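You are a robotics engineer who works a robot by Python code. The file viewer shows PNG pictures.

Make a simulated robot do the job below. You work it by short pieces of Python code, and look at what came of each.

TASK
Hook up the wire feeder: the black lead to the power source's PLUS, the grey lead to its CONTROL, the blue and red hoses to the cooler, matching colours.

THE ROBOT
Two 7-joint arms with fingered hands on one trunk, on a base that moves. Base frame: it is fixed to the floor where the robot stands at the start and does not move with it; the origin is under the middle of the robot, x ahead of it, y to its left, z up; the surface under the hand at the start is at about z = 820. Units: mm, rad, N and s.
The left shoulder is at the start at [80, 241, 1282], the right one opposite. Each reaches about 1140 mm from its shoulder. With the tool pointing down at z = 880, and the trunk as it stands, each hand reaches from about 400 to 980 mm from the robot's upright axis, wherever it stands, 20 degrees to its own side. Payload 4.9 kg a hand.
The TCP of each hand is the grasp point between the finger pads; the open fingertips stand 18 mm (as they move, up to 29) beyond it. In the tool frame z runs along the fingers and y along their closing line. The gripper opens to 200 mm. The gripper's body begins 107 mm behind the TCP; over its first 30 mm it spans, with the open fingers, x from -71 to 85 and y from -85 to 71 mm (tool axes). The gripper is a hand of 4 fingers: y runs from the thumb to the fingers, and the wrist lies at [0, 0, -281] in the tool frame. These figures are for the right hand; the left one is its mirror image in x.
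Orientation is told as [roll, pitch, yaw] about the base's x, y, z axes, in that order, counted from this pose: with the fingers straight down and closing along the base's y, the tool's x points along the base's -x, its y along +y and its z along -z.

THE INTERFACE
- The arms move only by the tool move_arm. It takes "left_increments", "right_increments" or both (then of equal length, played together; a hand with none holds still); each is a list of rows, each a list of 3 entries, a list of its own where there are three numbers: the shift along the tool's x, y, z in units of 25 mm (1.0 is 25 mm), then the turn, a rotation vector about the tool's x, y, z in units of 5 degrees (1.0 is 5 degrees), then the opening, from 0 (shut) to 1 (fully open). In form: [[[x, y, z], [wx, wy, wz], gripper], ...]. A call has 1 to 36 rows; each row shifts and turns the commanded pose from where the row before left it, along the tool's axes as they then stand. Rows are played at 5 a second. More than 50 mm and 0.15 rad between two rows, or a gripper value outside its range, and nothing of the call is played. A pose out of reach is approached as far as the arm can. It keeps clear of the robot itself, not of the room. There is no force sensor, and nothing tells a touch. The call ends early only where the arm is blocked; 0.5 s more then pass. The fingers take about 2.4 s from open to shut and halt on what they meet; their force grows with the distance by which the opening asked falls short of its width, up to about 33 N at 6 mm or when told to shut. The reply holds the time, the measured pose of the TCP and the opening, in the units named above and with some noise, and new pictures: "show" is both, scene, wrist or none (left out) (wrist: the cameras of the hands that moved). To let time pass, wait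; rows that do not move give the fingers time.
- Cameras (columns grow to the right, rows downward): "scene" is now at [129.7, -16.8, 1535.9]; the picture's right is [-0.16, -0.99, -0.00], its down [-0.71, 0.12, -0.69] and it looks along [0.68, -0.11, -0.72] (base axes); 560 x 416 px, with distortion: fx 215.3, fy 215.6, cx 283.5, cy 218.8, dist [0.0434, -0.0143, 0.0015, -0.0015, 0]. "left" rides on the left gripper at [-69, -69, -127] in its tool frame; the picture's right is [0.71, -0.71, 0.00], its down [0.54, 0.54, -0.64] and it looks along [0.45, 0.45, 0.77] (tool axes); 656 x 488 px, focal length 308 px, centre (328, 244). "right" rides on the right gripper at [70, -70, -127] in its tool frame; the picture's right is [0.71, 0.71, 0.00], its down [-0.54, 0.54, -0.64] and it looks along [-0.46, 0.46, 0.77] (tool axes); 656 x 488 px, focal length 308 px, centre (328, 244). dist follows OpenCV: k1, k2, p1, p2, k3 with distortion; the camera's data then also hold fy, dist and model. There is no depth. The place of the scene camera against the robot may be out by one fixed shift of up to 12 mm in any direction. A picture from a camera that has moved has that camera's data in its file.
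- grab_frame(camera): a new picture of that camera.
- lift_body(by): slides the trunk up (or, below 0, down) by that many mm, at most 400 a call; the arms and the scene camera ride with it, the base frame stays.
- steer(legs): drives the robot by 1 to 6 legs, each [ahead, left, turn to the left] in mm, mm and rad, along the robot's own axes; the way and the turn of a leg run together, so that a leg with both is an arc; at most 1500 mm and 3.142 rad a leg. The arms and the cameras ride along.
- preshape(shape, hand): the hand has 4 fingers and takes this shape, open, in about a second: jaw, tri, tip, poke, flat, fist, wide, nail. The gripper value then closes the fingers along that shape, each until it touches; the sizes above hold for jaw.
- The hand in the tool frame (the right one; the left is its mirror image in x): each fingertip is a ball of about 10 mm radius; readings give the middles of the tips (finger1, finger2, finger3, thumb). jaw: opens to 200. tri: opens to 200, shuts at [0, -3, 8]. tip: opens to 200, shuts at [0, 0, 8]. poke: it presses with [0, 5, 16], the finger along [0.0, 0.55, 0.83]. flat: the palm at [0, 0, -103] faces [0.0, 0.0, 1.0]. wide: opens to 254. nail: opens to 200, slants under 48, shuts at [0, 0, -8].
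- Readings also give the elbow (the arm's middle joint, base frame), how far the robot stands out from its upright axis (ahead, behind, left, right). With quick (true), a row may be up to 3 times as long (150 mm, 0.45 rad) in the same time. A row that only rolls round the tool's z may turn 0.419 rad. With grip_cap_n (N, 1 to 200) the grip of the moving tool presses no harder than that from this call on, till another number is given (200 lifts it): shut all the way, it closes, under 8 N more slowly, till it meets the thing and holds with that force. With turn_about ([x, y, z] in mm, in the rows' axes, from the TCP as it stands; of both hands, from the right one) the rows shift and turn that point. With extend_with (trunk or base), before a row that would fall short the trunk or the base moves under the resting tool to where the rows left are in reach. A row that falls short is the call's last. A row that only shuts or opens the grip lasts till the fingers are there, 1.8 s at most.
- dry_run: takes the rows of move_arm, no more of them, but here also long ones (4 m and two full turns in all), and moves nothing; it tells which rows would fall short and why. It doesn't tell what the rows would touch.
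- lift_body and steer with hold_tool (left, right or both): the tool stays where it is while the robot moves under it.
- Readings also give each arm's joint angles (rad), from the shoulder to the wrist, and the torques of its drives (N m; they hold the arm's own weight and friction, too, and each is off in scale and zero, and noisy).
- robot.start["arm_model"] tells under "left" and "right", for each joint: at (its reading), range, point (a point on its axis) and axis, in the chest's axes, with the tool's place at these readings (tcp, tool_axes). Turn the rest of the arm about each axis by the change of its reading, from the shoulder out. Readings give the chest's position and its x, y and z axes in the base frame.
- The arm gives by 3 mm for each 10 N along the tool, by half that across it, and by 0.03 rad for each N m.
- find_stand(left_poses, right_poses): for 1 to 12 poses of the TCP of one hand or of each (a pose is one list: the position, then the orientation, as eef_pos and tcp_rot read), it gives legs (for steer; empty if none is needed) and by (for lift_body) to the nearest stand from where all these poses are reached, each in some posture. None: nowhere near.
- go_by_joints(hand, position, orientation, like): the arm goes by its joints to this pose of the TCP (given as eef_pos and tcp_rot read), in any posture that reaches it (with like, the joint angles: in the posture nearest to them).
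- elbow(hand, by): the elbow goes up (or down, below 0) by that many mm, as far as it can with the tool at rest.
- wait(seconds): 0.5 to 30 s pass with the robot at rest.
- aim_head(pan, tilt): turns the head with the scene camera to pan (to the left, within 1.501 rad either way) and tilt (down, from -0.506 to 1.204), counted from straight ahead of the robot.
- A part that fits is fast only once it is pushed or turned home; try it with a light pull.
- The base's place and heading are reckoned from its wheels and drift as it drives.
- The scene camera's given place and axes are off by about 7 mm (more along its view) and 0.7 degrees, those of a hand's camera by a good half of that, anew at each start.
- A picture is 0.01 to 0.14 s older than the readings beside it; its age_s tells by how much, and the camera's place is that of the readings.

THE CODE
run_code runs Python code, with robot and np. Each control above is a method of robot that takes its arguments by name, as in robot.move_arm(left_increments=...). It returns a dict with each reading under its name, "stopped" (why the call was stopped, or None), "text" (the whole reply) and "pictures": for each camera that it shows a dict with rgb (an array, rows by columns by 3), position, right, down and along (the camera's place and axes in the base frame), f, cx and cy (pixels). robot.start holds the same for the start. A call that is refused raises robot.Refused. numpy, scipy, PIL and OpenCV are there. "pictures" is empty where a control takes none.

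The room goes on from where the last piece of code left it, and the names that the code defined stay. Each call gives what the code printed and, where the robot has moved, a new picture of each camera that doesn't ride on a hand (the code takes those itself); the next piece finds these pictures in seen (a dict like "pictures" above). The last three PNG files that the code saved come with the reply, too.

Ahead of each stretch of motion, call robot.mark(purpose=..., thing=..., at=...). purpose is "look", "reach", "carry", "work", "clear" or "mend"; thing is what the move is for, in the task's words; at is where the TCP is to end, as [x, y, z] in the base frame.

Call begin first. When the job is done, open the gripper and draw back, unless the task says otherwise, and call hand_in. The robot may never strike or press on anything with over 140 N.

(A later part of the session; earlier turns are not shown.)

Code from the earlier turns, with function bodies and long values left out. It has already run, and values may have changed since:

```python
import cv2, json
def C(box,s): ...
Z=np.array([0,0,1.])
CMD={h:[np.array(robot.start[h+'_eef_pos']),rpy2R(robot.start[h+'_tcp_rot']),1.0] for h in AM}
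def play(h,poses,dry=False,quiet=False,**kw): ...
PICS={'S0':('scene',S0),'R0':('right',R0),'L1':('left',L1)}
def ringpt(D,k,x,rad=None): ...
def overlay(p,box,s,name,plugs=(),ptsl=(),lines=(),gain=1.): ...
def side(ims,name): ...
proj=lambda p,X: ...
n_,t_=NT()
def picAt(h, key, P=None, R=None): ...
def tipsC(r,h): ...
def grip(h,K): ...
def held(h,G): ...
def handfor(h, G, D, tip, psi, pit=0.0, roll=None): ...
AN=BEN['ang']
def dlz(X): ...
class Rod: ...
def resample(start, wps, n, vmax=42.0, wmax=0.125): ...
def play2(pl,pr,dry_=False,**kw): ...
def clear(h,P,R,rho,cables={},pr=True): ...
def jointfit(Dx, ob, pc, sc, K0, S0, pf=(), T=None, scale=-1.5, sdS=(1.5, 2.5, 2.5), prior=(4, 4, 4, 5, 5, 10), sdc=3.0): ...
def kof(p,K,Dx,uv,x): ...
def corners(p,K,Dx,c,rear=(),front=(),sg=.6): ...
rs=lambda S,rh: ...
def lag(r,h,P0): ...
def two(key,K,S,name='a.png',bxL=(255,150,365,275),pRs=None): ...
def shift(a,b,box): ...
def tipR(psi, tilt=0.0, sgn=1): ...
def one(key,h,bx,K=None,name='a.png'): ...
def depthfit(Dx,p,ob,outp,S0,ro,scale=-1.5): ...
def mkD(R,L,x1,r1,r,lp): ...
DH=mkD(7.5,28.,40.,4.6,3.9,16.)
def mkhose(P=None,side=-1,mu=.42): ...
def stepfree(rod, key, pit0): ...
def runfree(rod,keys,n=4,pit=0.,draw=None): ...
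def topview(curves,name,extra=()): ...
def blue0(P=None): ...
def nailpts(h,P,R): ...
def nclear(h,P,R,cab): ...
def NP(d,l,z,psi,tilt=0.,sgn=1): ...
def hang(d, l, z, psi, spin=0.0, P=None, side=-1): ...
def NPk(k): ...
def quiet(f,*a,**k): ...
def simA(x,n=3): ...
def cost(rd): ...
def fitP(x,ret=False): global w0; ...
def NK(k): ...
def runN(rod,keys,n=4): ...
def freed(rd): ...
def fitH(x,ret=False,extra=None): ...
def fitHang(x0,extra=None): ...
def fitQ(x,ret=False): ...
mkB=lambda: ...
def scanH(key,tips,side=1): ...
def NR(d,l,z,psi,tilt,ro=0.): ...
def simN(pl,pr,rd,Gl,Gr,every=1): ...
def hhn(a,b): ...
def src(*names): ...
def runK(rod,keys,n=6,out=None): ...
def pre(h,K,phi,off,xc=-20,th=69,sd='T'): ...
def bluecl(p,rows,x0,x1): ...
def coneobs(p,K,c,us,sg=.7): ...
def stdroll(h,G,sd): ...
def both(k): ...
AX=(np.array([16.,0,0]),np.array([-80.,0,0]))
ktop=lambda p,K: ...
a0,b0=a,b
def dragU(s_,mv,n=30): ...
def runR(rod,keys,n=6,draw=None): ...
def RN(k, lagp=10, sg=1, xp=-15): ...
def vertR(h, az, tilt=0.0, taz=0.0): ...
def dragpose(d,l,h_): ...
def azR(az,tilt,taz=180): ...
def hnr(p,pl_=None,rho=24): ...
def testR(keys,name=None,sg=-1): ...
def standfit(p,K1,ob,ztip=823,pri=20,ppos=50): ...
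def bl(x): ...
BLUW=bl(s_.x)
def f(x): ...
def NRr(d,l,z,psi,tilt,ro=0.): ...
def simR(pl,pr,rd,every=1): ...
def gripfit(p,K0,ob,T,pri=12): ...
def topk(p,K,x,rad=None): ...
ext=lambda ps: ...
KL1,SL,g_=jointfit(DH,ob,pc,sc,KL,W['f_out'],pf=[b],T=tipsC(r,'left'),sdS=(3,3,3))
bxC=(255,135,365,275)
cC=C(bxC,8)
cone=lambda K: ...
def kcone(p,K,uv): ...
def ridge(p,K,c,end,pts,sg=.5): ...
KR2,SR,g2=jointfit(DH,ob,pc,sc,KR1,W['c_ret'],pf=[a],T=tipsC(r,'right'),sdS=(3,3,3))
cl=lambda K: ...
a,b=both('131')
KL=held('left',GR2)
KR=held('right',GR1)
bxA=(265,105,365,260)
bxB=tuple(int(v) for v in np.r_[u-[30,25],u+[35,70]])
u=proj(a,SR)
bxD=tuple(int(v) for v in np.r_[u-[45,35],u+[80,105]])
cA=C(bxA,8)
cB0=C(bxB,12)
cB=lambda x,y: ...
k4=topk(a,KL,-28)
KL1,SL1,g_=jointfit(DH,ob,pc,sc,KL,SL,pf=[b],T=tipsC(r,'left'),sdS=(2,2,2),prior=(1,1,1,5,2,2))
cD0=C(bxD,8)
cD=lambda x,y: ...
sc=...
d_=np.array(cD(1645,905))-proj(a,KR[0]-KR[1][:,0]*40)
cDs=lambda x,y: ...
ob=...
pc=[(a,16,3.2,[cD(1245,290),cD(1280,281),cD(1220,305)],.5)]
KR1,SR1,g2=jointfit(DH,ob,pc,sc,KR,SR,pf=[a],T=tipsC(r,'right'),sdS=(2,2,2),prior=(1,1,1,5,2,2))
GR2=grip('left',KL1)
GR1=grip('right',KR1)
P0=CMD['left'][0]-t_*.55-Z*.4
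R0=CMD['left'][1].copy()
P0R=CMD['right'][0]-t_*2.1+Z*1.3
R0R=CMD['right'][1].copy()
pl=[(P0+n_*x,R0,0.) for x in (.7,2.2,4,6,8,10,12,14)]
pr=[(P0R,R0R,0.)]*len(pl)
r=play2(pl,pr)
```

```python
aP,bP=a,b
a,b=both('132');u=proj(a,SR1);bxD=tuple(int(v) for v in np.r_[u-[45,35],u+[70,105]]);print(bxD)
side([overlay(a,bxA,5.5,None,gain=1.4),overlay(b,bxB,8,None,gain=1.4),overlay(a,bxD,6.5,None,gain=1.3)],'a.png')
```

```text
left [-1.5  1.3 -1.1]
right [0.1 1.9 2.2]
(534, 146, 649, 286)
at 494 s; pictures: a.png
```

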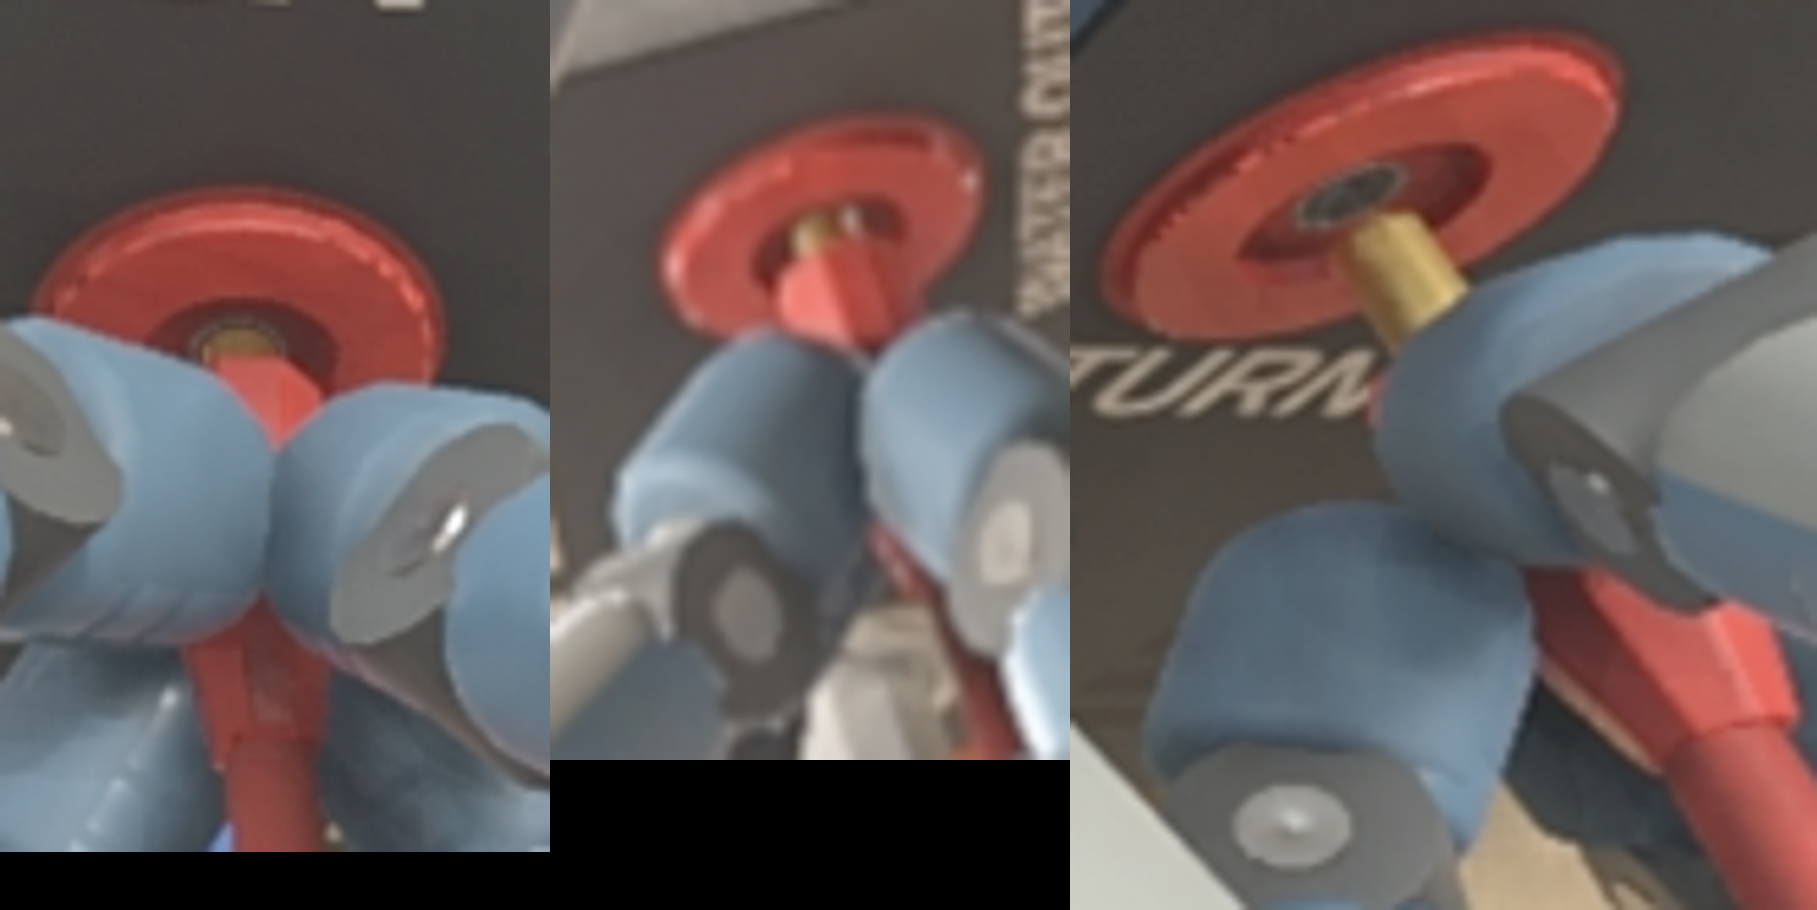

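```python
a1,b1=a,b;bxD1=bxD
r=play('left',[(P0+n_*x,R0,0.) for x in (16,18,20,22,24,26)],quiet=True,grip_cap_n=24);lag(r,'left',P0)
```

```text
t 495.5 cmd 26.0 reached d,l,z [18.8  0.6 -1.9] rot [0.  0.1 0.2] w 8.0 [[-13.8, -0.6, 7.0], [-1.0, 17.2, 8.9], [12.9, -2.0, 6.5], [0.2, -10.4, 5.6]] None
at 496 s; pictures: scene
```

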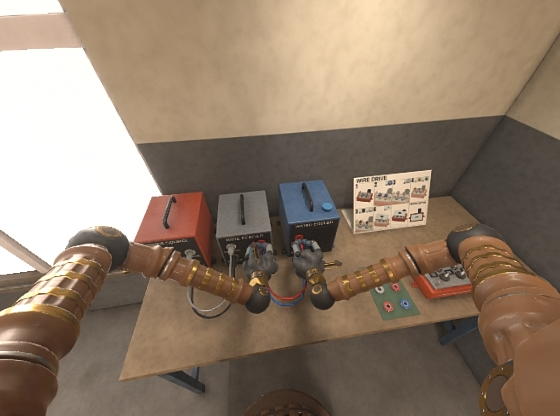

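```python
a,b=both('133')
side([overlay(a,bxA,6,None,gain=1.4),overlay(b,bxB,9,None,gain=1.4),overlay(b,bxC,6,None,gain=1.4)],'a.png')
```

```text
left [-5.9  0.4 -1.8]
right [-0.3  1.9  2.4]
at 499 s; pictures: a.png
```

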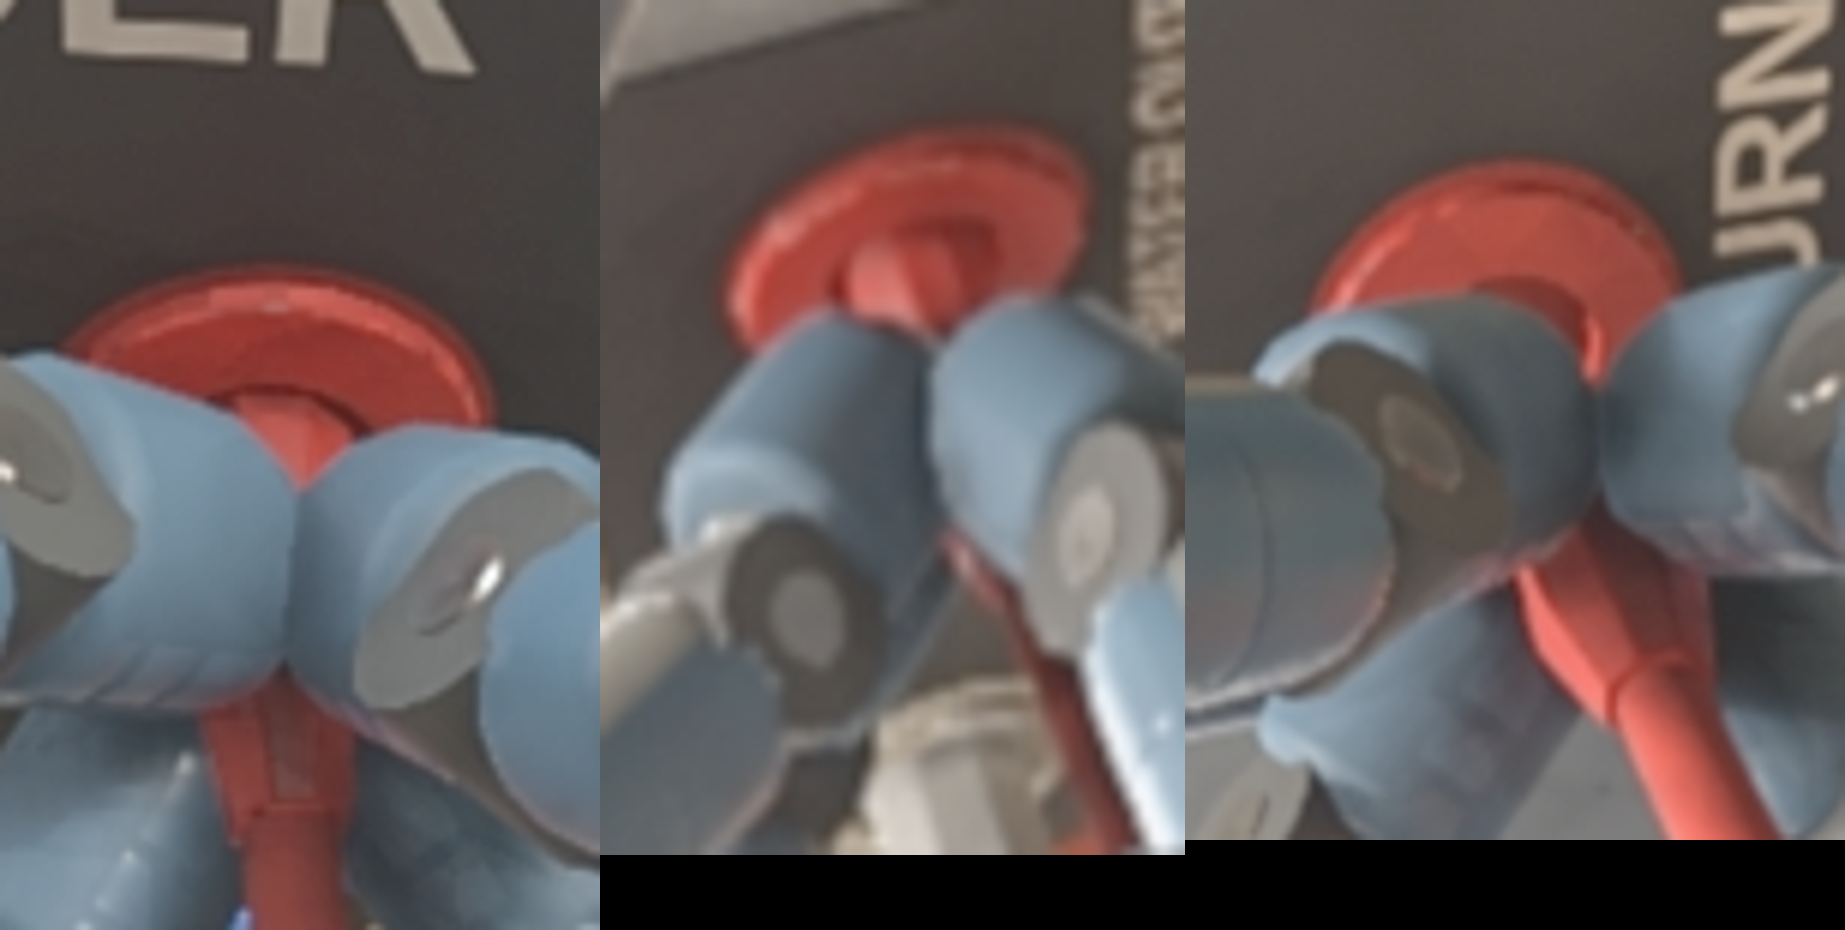

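```python
r=play('left',[(P0+n_*x,R0,0.) for x in (28,30)],quiet=True);lag(r,'left',P0)
```

```text
t 502.5 cmd 30.0 reached d,l,z [19.1  0.5 -1.8] rot [-0.   0.1  0. ] w 8.0 [[-13.5, 0.9, 7.5], [-1.0, 17.2, 8.9], [12.9, -2.0, 6.5], [0.2, -10.4, 5.6]] None
at 503 s; pictures: scene
```

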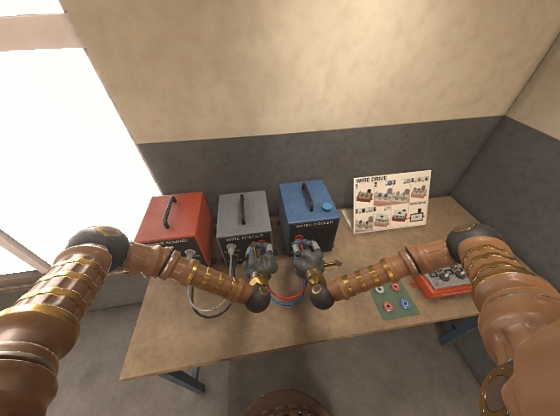

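```python
a2,b2=a,b
a,b=both('134')
print('plug in right cam',shift(b2,b,(309,338,324,347)),'ring in right cam',shift(b2,b,(300,324,338,336)),'own: plug',shift(a2,a,(305,170,322,184)),'ring',shift(a2,a,(290,147,335,165)))
u=proj(a,SR1);bxD=tuple(int(v) for v in np.r_[u-[50,35],656,u[1]+105]);print(bxD)
side([overlay(b,bxC,8,None,gain=1.4),overlay(a,bxD,8,None,gain=1.3)],'b.png')
```

```text
left [-10.7   1.   -0.9]
right [0.6 2.4 3.1]
plug in right cam [ 0.01 -0.58] ring in right cam [ 0.11 -0.66] own: plug [-0.18  0.58] ring [-0.26  0.67]
(542, 167, 656, 307)
at 503 s; pictures: b.png
```

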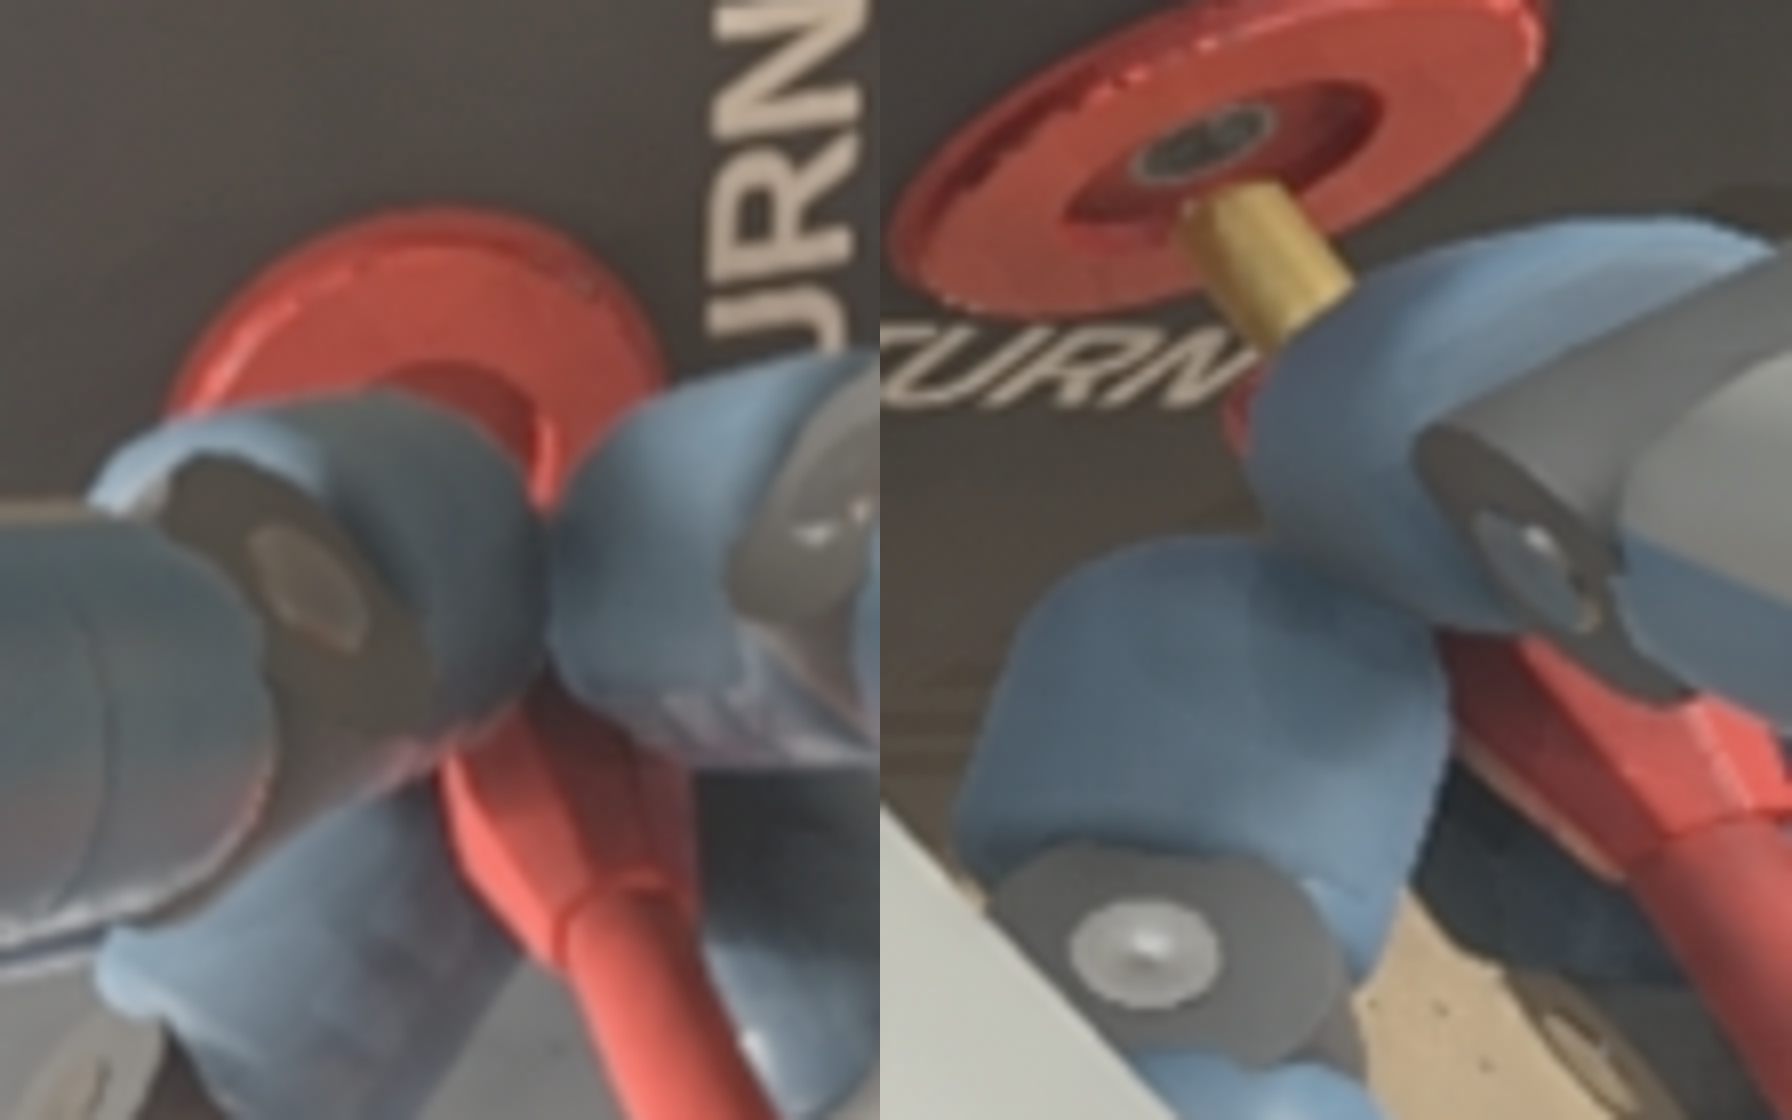

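```python
cD0=C(bxD,8);cD=lambda x,y:cD0(x-880,y);KR=held('right',GR1)
a_=picAt('left','L134',CMD['left'][0]-n_*10.7,CMD['left'][1])
sc=[(b,21.2,-.1,[cC(*u) for u in [(165,415),(440,205),(668,370),(250,285),(595,252)]],.5),
    (b,9.8,-2.7,[cC(*u) for u in [(365,388),(445,361),(535,425)]],.4),
    (a_,None,-.25,[cD(*u) for u in [(1135,168),(1275,118),(1240,104),(1175,125),(1165,184),(1250,150)]],.3),
    (a_,21.2,-.1,[cD(*u) for u in [(887,245),(1553,15),(1100,58),(950,155)]],.6),
    (a_,9.8,-2.7,[cD(*u) for u in [(1060,220),(1386,105),(1335,78),(1115,254),(1320,185)]],.5)]
ob=[(b,AX,cC(645,985),.7),(a_,AX,cD(1240,222),.25),(a_,AX,cD(1305,315),.3),(a_,AX,cD(1730,900),.7)]
cCs=lambda x,y:np.array(cC(x+22,y))
for e,ps_,sg in (((595,888),[(530,740)],.5),((560,925),[(462,800)],.5),((560,970),[(470,875)],.5),((692,905),[(690,790)],.7),((665,885),[(645,770)],.7)):
    ob+=[(b,o[1],np.array(o[2])-[22/8,0],o[3]) for o in ridge(b,KR,cCs,e,ps_,sg)]
d_=np.array(cD(1715,850))-proj(a_,KR[0]-KR[1][:,0]*40);print(d_)
cDs=lambda x,y:np.array(cD(x,y))-d_
for e,ps_ in (((1665,835),[(1545,675)]),((1750,810),[(1705,725)]),((1625,878),[(1490,780)])):
    ob+=[(a_,o[1],np.array(o[2])+d_,o[3]) for o in ridge(a_,KR,cDs,e,ps_)]
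pc=[(a_,16,3.2,[cD(1225,188),cD(1265,180),cD(1195,207)],.5),(a_,0,8.0,[cD(1222,408),cD(1250,373)],.8)]
KR1,SR2,g2=jointfit(DH,ob,pc,sc,KR,SR1,pf=[a_],T=tipsC(r,'right'),sdS=(2,2,2),prior=(1.5,1.5,1.5,5,4,4))
side([overlay(b,bxC,7,None,[(DH,*KR1)],lines=rs(SR2,4.4)+cl(KR1),gain=1.4),overlay(g2(a_),bxD,7,None,[(DH,*KR1)],lines=rs(SR2,4.4)+cl(KR1),gain=1.3)],'a.png')
```

```text
[ 5.61 -3.9 ]
x [-1.2 -0.5 -0.5  1.1  2.4 -2.8  0.6  0.2 -0.8 -1.6  4.6 -0.4 -2.4 -2.7]
[np.float64(2.3), np.float64(0.2), np.float64(0.1), np.float64(0.8), np.float64(1.8), np.float64(1.4), np.float64(2.3), np.float64(2.2), np.float64(1.4)]
tip-socket d,l,z [-5.4 -0.1 -1. ] +- [0.2 0.5 0.4] head 0.7 pitch -4.4 roll 45.6 socket [ 811.5 -501.6  968.4]
at 503 s; pictures: a.png
```

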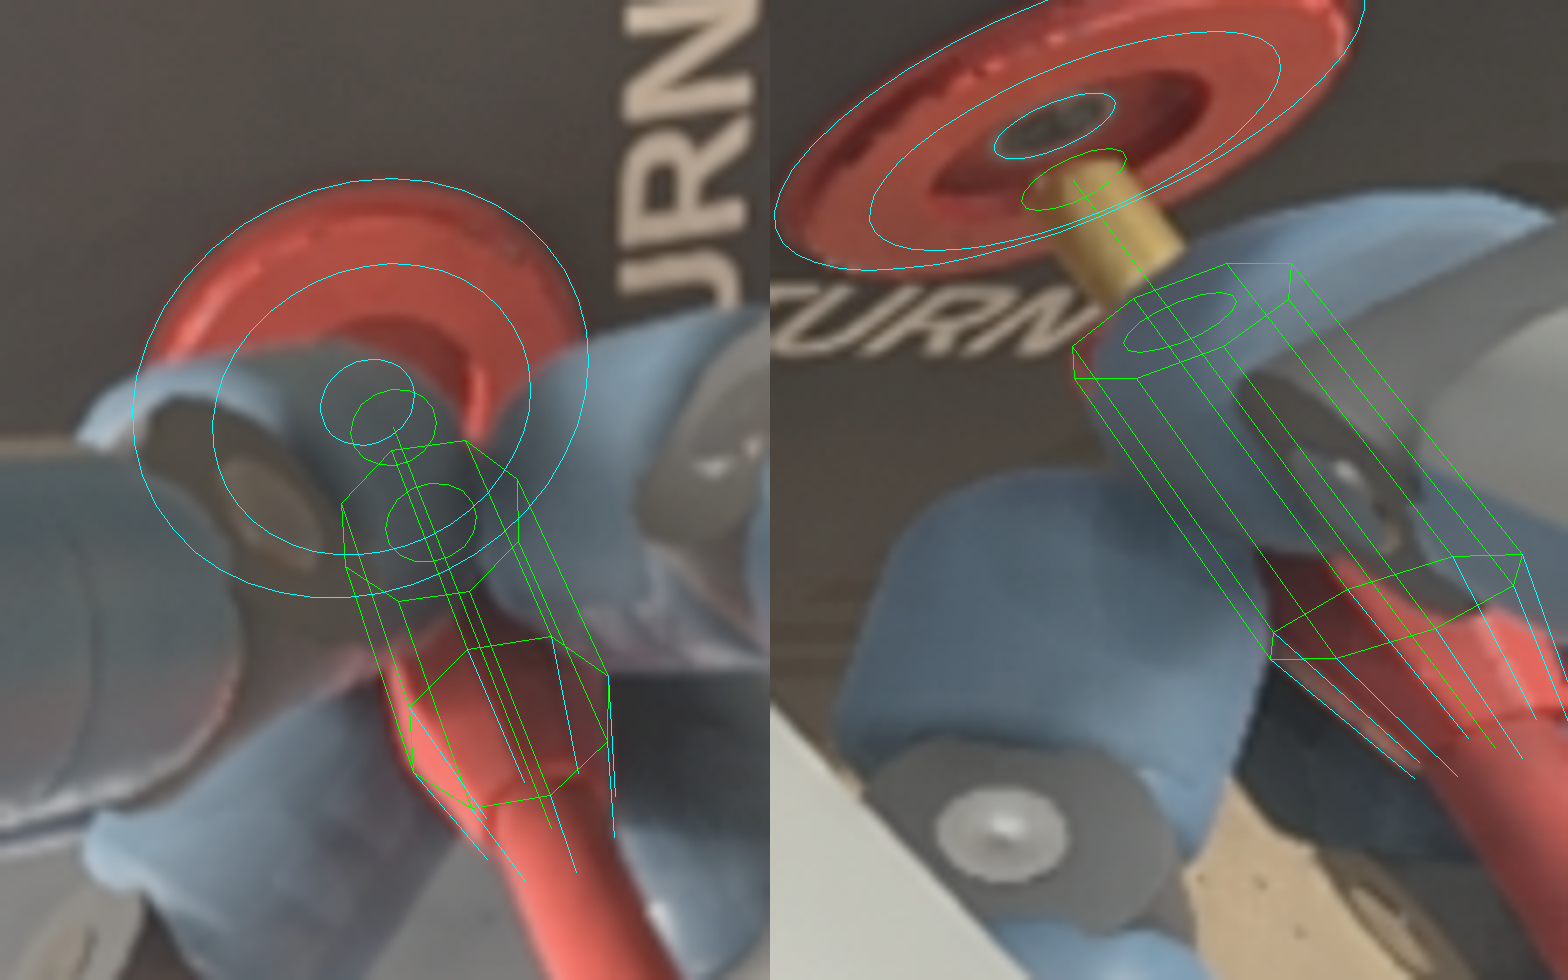

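```python
GR1=grip('right',KR1)
Pr_,Rr_=handfor('right',GR1,DH,SR2-n_*3.5,AN,-.5);print(dlz(Pr_)-dlz(CMD['right'][0]));clear('right',Pr_,Rr_,12,{'blue':BLUW})
pl=[(P0+n_*x,R0,0.) for x in (27,24,21,18.5,16.5)];pr=resample(CMD['right'],[(Pr_,Rr_,0.)],5)
robot.mark(purpose='work',thing='red hose into RETURN',at=[float(v) for v in Pr_+n_*19.5])
r=play2(pl,pr);lag(r,'left',P0)
```

```text
[ 1.63  0.63 -1.75]
{'bench': 106.5, 'box': 27.7, 'blue': 41.8, 'black': 246.0}
left t 504.4 stopped None pos [ 830.8 -145.9  975.2] err [ 1.7   0.91 -0.81] rot err deg [ 0.03 -0.16  0.19] w 7.9
  q [0.337, 1.278, -2.353, 1.885, -0.236, -1.52, -1.63] elbow [552.1, 157.3, 1323.2] chest z 1479.4
  tips [[-14.4, 0.4, 7.0], [-1.0, 17.2, 8.9], [12.9, -2.0, 6.5], [0.3, -10.3, 8.3]]
right t 504.4 stopped None pos [ 859.7 -314.   971.1] err [1.49 1.19 0.7 ] rot err deg [ 0.07 -0.05  0.29] w 8.8
  q [0.817, 1.18, -2.447, 1.963, -0.604, -1.44, -0.244] elbow [634.5, -712.1, 1280.2] chest z 1479.4
  tips [[14.2, 0.4, 7.9], [-0.1, 15.0, 8.5], [-14.7, -0.2, 7.2], [-0.1, -12.4, 8.6]]
t 504.4 cmd 16.5 reached d,l,z [18.4  0.5 -0.8] rot [ 0.  -0.2  0.2] w 7.9 [[-14.4, 0.4, 7.0], [-1.0, 17.2, 8.9], [12.9, -2.0, 6.5], [0.3, -10.3, 8.3]] None
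at 505 s; pictures: scene
```

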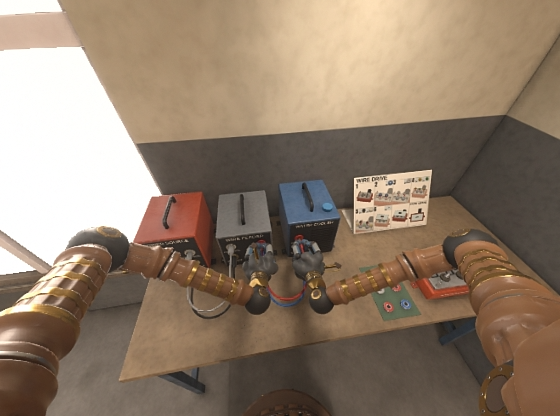

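```python
a3,b3=a,b
a,b=both('135');print('own: plug',shift(a3,a,(305,170,322,184)),'ring',shift(a3,a,(290,147,335,165)))
bxD=(535,150,656,295)
side([overlay(b,bxC,8,None,gain=1.4),overlay(a,bxD,8,None,gain=1.3)],'b.png');overlay(a,bxA,5,'a.png',gain=1.4)
```

```text
left [ 2.5  0.4 -0.9]
right [1.4 1.5 3. ]
own: plug [ 0.55 -0.92] ring [ 0.67 -0.83]
at 508 s; pictures: b.png, a.png
```

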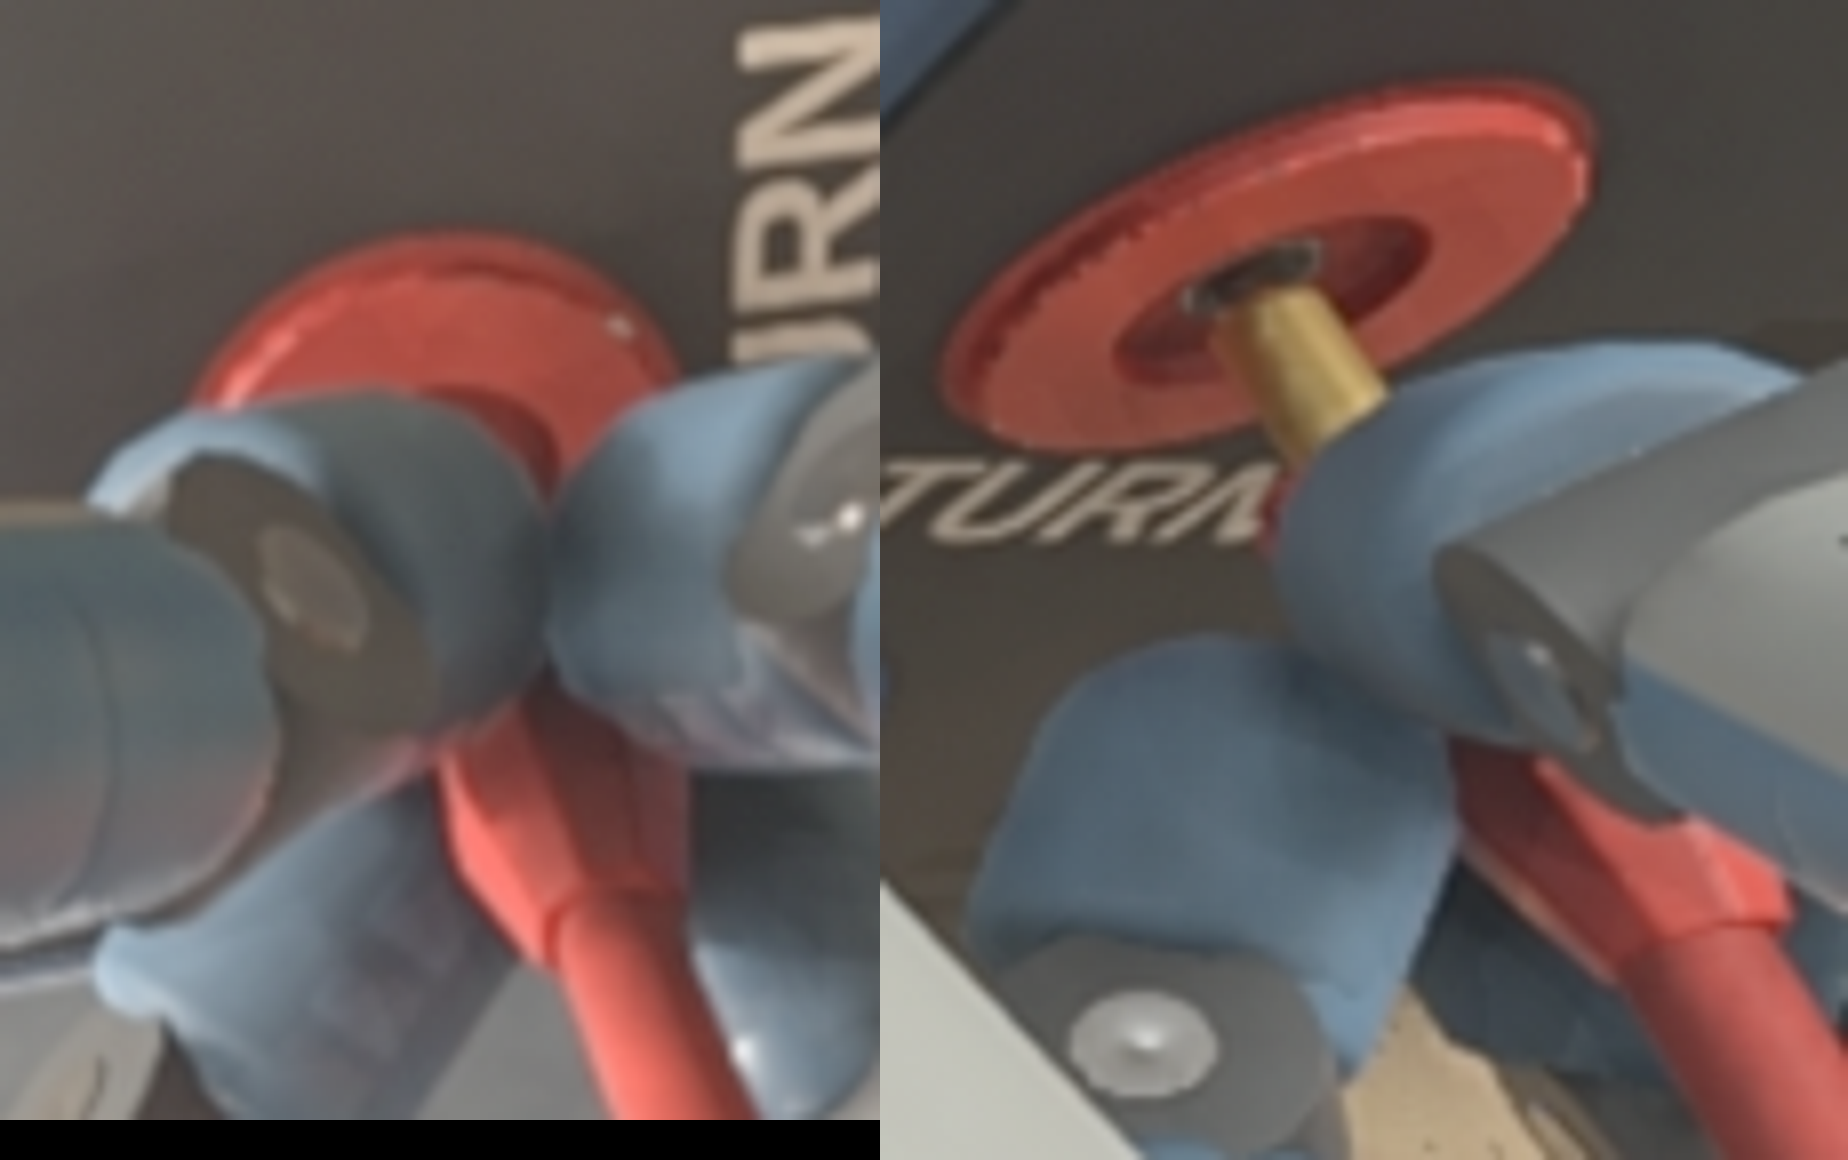

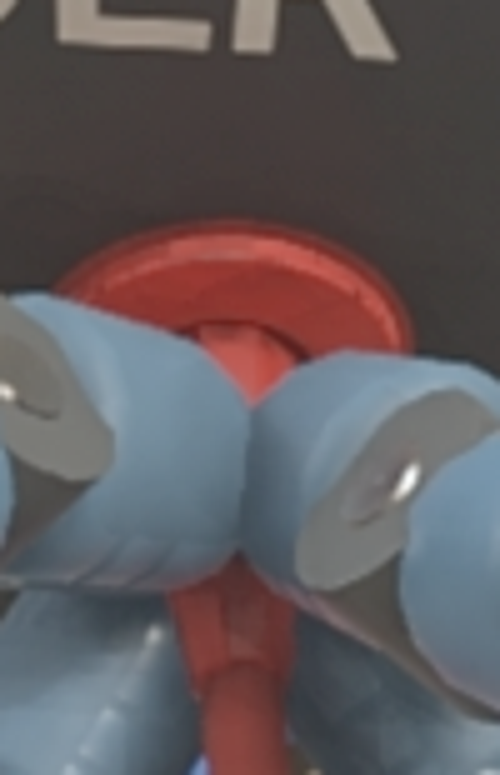

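```python
cD0=C(bxD,8);cD=lambda x,y:cD0(x-880,y);KR=held('right',GR1)
a_=picAt('left','L135',CMD['left'][0]+n_*2.5,CMD['left'][1])
sc=[(b,21.2,-.1,[cC(*u) for u in [(190,408),(462,228),(682,375),(275,298),(610,275)]],.5),
    (b,9.8,-2.7,[cC(*u) for u in [(410,390),(465,383),(545,430),(560,465)]],.4),
    (a_,None,-.25,[cD(*u) for u in [(1183,302),(1322,255),(1288,240),(1222,262)]],.3),
    (a_,21.2,-.1,[cD(*u) for u in [(938,385),(1600,150),(1490,75),(1150,195),(1000,292)]],.6),
    (a_,9.8,-2.7,[cD(*u) for u in [(1112,358),(1434,240),(1385,213),(1165,388),(1375,318)]],.5)]
ob=[(b,AX,cC(635,985),.7),(a_,AX,cD(1272,322),.25),(a_,AX,cD(1340,425),.3),(a_,AX,cD(1725,1010),.7)]
cCs=lambda x,y:np.array(cC(x+8,y))
for e,ps_,sg in (((588,888),[(528,740)],.5),((552,925),[(458,800)],.5),((552,970),[(465,875)],.5),((684,905),[(686,790)],.7),((657,885),[(640,770)],.7)):
    ob+=[(b,o[1],np.array(o[2])-[1,0],o[3]) for o in ridge(b,KR,cCs,e,ps_,sg)]
d_=np.array(cD(1705,955))-proj(a_,KR[0]-KR[1][:,0]*40);print(d_)
cDs=lambda x,y:np.array(cD(x,y))-d_
for e,ps_ in (((1655,940),[(1548,785)]),((1740,918),[(1697,835)]),((1615,985),[(1490,880)])):
    ob+=[(a_,o[1],np.array(o[2])+d_,o[3]) for o in ridge(a_,KR,cDs,e,ps_)]
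pc=[(a_,16,3.2,[cD(1258,290),cD(1295,284),cD(1228,310)],.5),(a_,0,8.0,[cD(1257,520),cD(1283,478)],.8)]
KR1,SR3,g2=jointfit(DH,ob,pc,sc,KR,SR2,pf=[a_],T=tipsC(r,'right'),sdS=(2,2,2),prior=(1,1,1,5,2,2))
off=dlz(KR1[0]+KR1[1][:,0]*16)-dlz(SR3)
```

```text
[ 1.8  -6.87]
x [-0.1  0.  -0.2  0.5  1.4 -0.2 -1.   0.8  0.4 -1.2  4.5 -2.6 -1.1 -1.3]
[np.float64(2.3), np.float64(0.9), np.float64(1.5), np.float64(1.0), np.float64(1.6), np.float64(1.2), np.float64(2.9), np.float64(2.1), np.float64(1.4)]
tip-socket d,l,z [-2.6 -0.4 -0.9] +- [0.2 0.5 0.3] head 0.8 pitch -1.6 roll 46.1 socket [ 810.4 -500.9  968.8]
at 508 s; pictures: none, as the robot has not moved
```

```python
GR1=grip('right',KR1);P0R=CMD['right'][0]+t_*.3+Z*.7;R0R=CMD['right'][1].copy()
pr=[(P0R+n_*x,R0R,0.) for x in (.5,2,3.5,5.5,7.5,9.5,11.5,13.5)];pl=[(P0+n_*19,R0,0.)]*len(pr)
r=play2(pl,pr,grip_cap_n=24);lag(r,'right',P0R)
```

```text
left t 512.7 stopped None pos [ 830.7 -145.6  975.4] err [-0.84  0.64 -0.61] rot err deg [ 0.03 -0.16  0.07] w 7.9
  q [0.339, 1.279, -2.354, 1.883, -0.236, -1.515, -1.628] elbow [552.1, 157.3, 1323.2] chest z 1478.6
  tips [[-14.4, 0.4, 7.0], [-1.0, 17.2, 8.9], [12.9, -2.0, 6.5], [0.3, -10.3, 8.3]]
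right t 512.7 stopped None pos [ 871.1 -310.5  973.3] err [-0.19  1.33  2.2 ] rot err deg [ 0.18 -0.18  0.34] w 9.4
  q [0.808, 1.183, -2.428, 1.941, -0.592, -1.417, -0.243] elbow [641.7, -713.6, 1282.0] chest z 1478.6
  tips [[12.5, 0.4, 8.5], [-0.8, 14.9, 7.9], [-14.7, -0.2, 7.2], [-0.1, -12.4, 8.6]]
t 512.7 cmd 13.5 reached d,l,z [13.6  1.3  2.2] rot [ 0.2 -0.2  0.3] w 9.4 [[12.5, 0.4, 8.5], [-0.8, 14.9, 7.9], [-14.7, -0.2, 7.2], [-0.1, -12.4, 8.6]] None
at 513 s; pictures: scene
```

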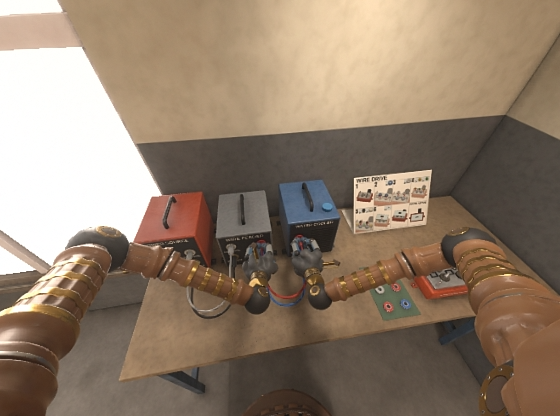

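```python
a4,b4=a,b
a,b=both('136')
side([overlay(b,bxC,6.5,None,gain=1.4),overlay(a,bxD,6.5,None,gain=1.3)],'b.png')
```

```text
left [ 0.1  0.6 -0.8]
right [-0.5  0.8  2.8]
at 513 s; pictures: b.png
```

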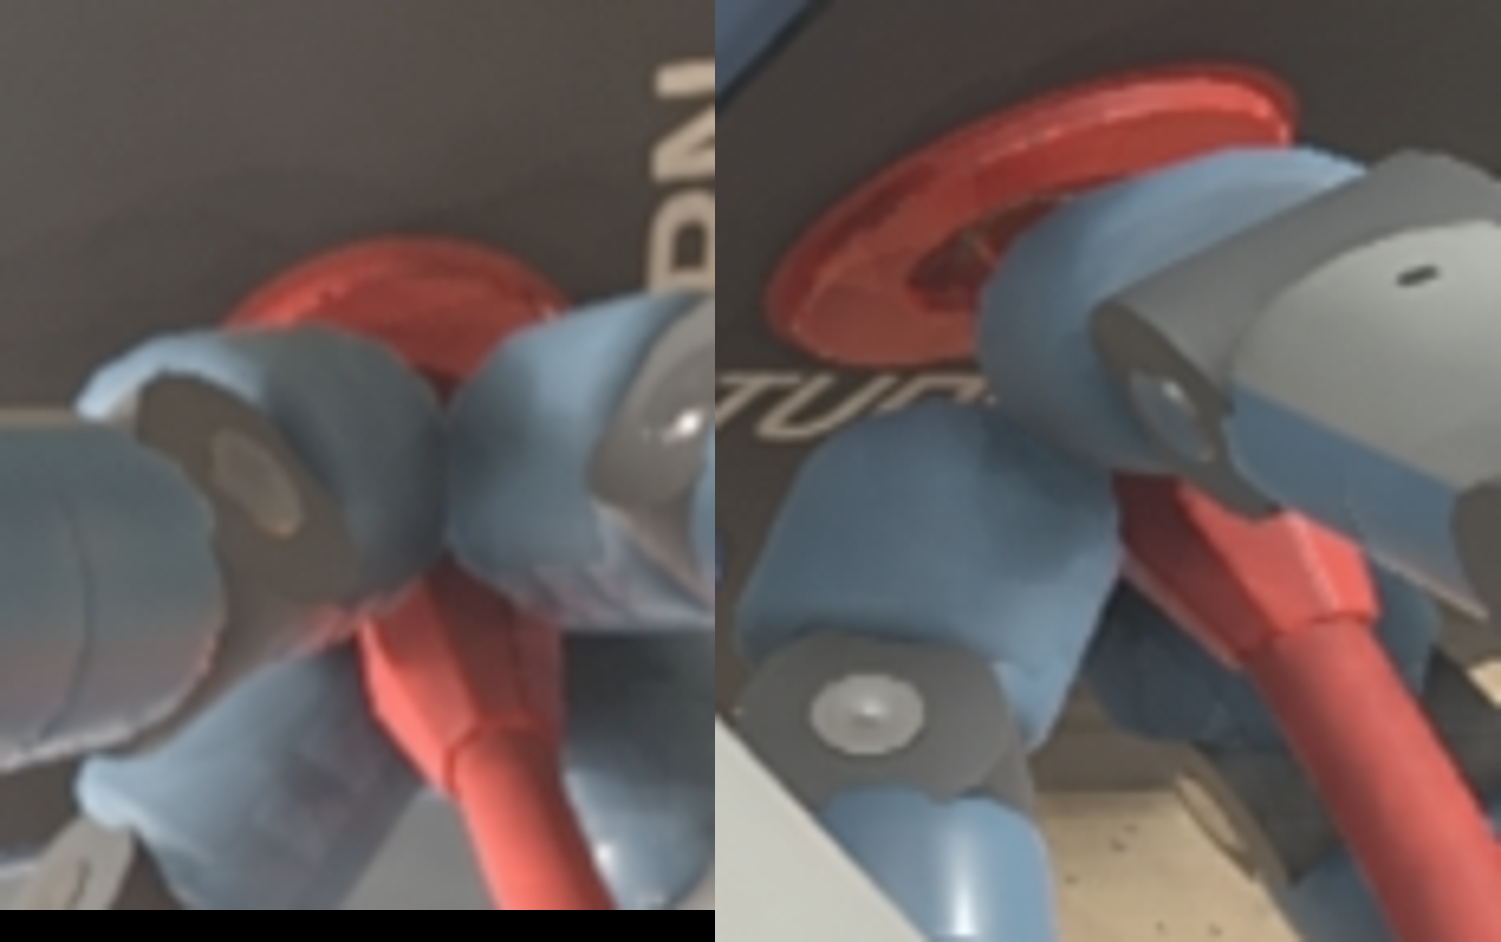

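```python
import inspect
robot.mark(purpose="work",thing="red hose plug into the cooler's red socket",at=(P0R+n_*25.5).tolist())
r=play('right',[(P0R+n_*x,R0R,0.) for x in (15.5,17.5,19.5,21.5,23.5,25.5)],quiet=True);lag(r,'right',P0R)
```

```text
t 514.4 cmd 25.5 reached d,l,z [21.1  2.1  3. ] rot [ 0.1 -0.1  0.2] w 9.3 [[12.5, 0.4, 8.5], [-0.8, 14.9, 7.9], [-13.8, 0.0, 7.1], [-0.1, -12.4, 8.6]] None
at 514 s; pictures: scene
```

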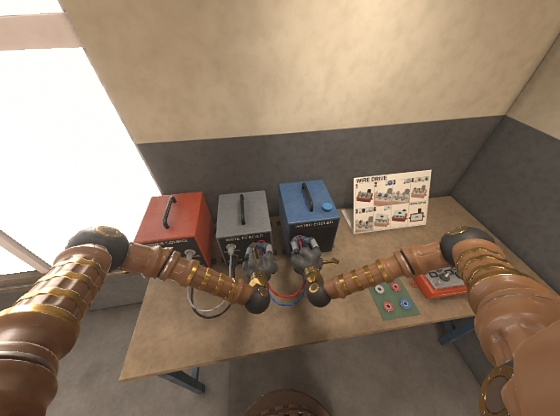

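```python
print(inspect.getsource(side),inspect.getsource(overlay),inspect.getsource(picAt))
print(sorted([k for k in PICS if k[0] in 'LR' and k[1:4].isdigit() and int(k[1:4])>=130]),bxA,bxC,bxD)
a,b=both('137')
from PIL import Image
def crop(p,box,s=4): return cv2.resize(p['rgb'][box[1]:box[3],box[0]:box[2]],None,fx=s,fy=s,interpolation=cv2.INTER_CUBIC)
Image.fromarray(np.hstack([a['rgb'],b['rgb']])).save('both.png')
Image.fromarray(crop(a,bxD,6)).save('c1.png')
Image.fromarray(crop(b,(220,130,440,330),4)).save('c2.png')
```

```text
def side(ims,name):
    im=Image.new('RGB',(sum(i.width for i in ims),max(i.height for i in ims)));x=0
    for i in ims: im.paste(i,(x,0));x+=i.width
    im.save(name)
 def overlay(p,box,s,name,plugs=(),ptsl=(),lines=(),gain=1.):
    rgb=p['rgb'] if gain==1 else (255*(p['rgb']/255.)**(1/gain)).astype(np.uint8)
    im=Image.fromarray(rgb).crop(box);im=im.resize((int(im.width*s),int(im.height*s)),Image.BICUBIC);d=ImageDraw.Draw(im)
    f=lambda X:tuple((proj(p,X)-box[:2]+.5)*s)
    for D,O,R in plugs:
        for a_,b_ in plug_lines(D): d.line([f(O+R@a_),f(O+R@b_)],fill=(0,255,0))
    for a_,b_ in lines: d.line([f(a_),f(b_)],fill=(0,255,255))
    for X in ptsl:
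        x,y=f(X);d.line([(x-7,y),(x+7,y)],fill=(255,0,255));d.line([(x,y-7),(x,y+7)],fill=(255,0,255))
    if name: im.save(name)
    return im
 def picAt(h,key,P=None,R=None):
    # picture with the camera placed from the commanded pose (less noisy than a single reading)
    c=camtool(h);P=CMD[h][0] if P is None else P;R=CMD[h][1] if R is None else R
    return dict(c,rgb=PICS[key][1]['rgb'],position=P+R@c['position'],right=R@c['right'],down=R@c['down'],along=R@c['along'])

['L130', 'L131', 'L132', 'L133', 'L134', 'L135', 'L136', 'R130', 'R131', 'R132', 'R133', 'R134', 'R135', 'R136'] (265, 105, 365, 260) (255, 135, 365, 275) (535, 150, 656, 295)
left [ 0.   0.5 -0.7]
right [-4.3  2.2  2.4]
at 514 s; pictures: both.png, c1.png, c2.png
```

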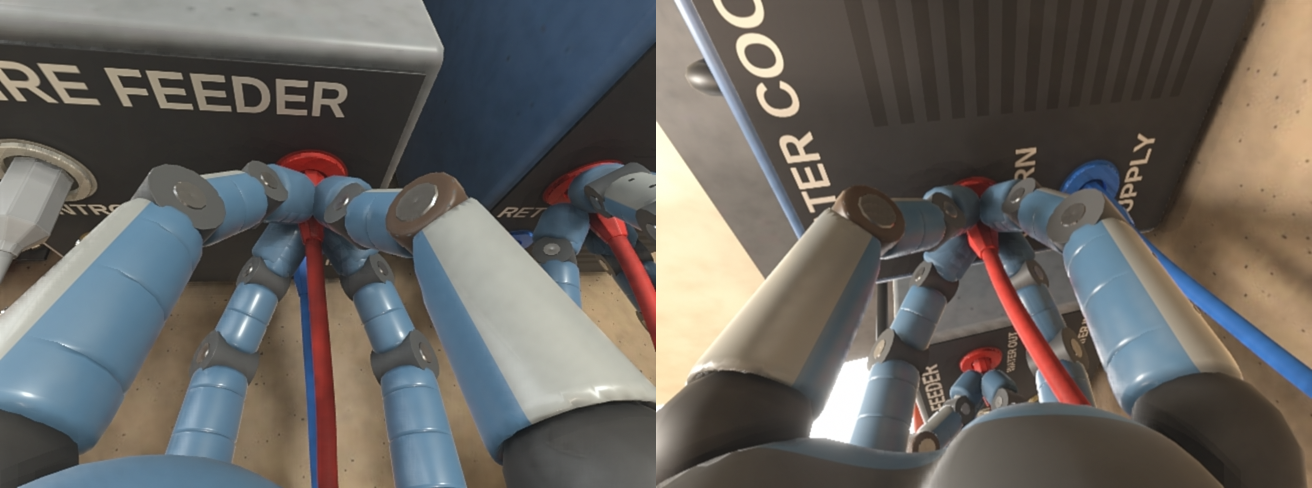

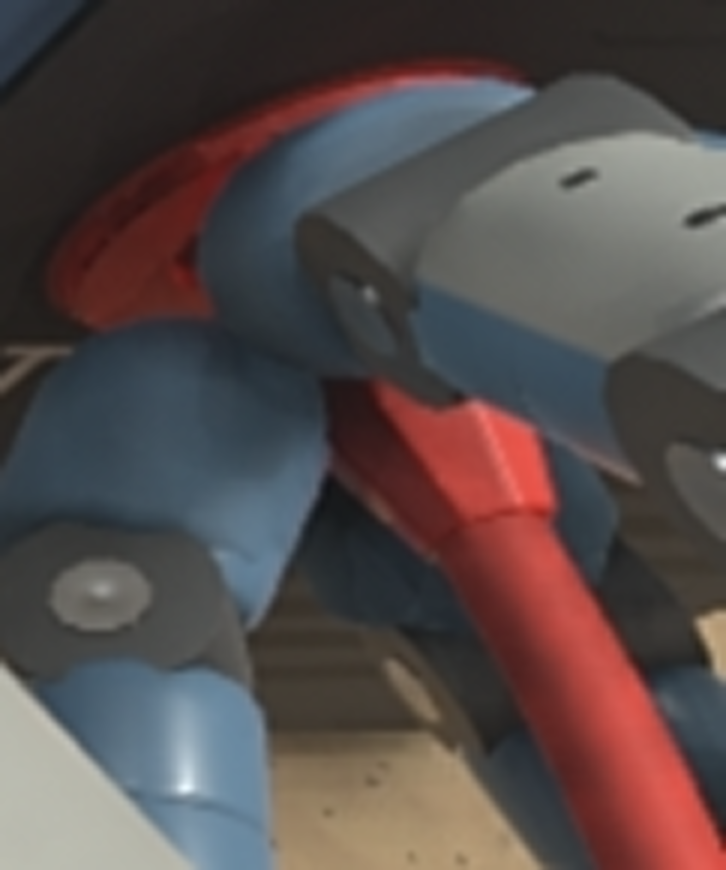

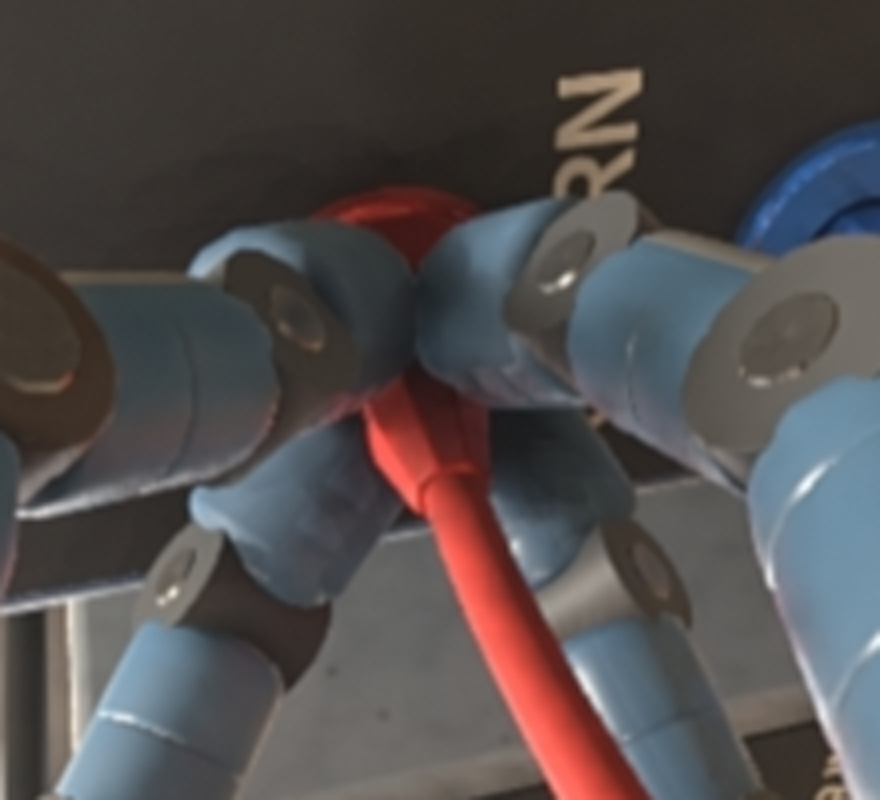

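```python
ims=[]
for k in ('L135','L136','L137'):
    ims.append(overlay(PICS[k][1],bxD,5,None))
side(ims,'c1.png')
ims=[]
for k in ('R135','R136','R137'):
    ims.append(overlay(PICS[k][1],(265,155,375,285),5.5,None))
side(ims,'c2.png')
print(shift(PICS['L136'][1],PICS['L137'][1],(590,215,640,260)))
print(shift(PICS['L136'][1],PICS['L137'][1],(480,195,545,230)))
print(shift(PICS['R136'][1],PICS['R137'][1],(305,222,350,265)))
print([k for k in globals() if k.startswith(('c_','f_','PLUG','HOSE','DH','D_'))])
```

```text
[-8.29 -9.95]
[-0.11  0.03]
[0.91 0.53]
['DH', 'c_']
at 514 s; pictures: c1.png, c2.png
```

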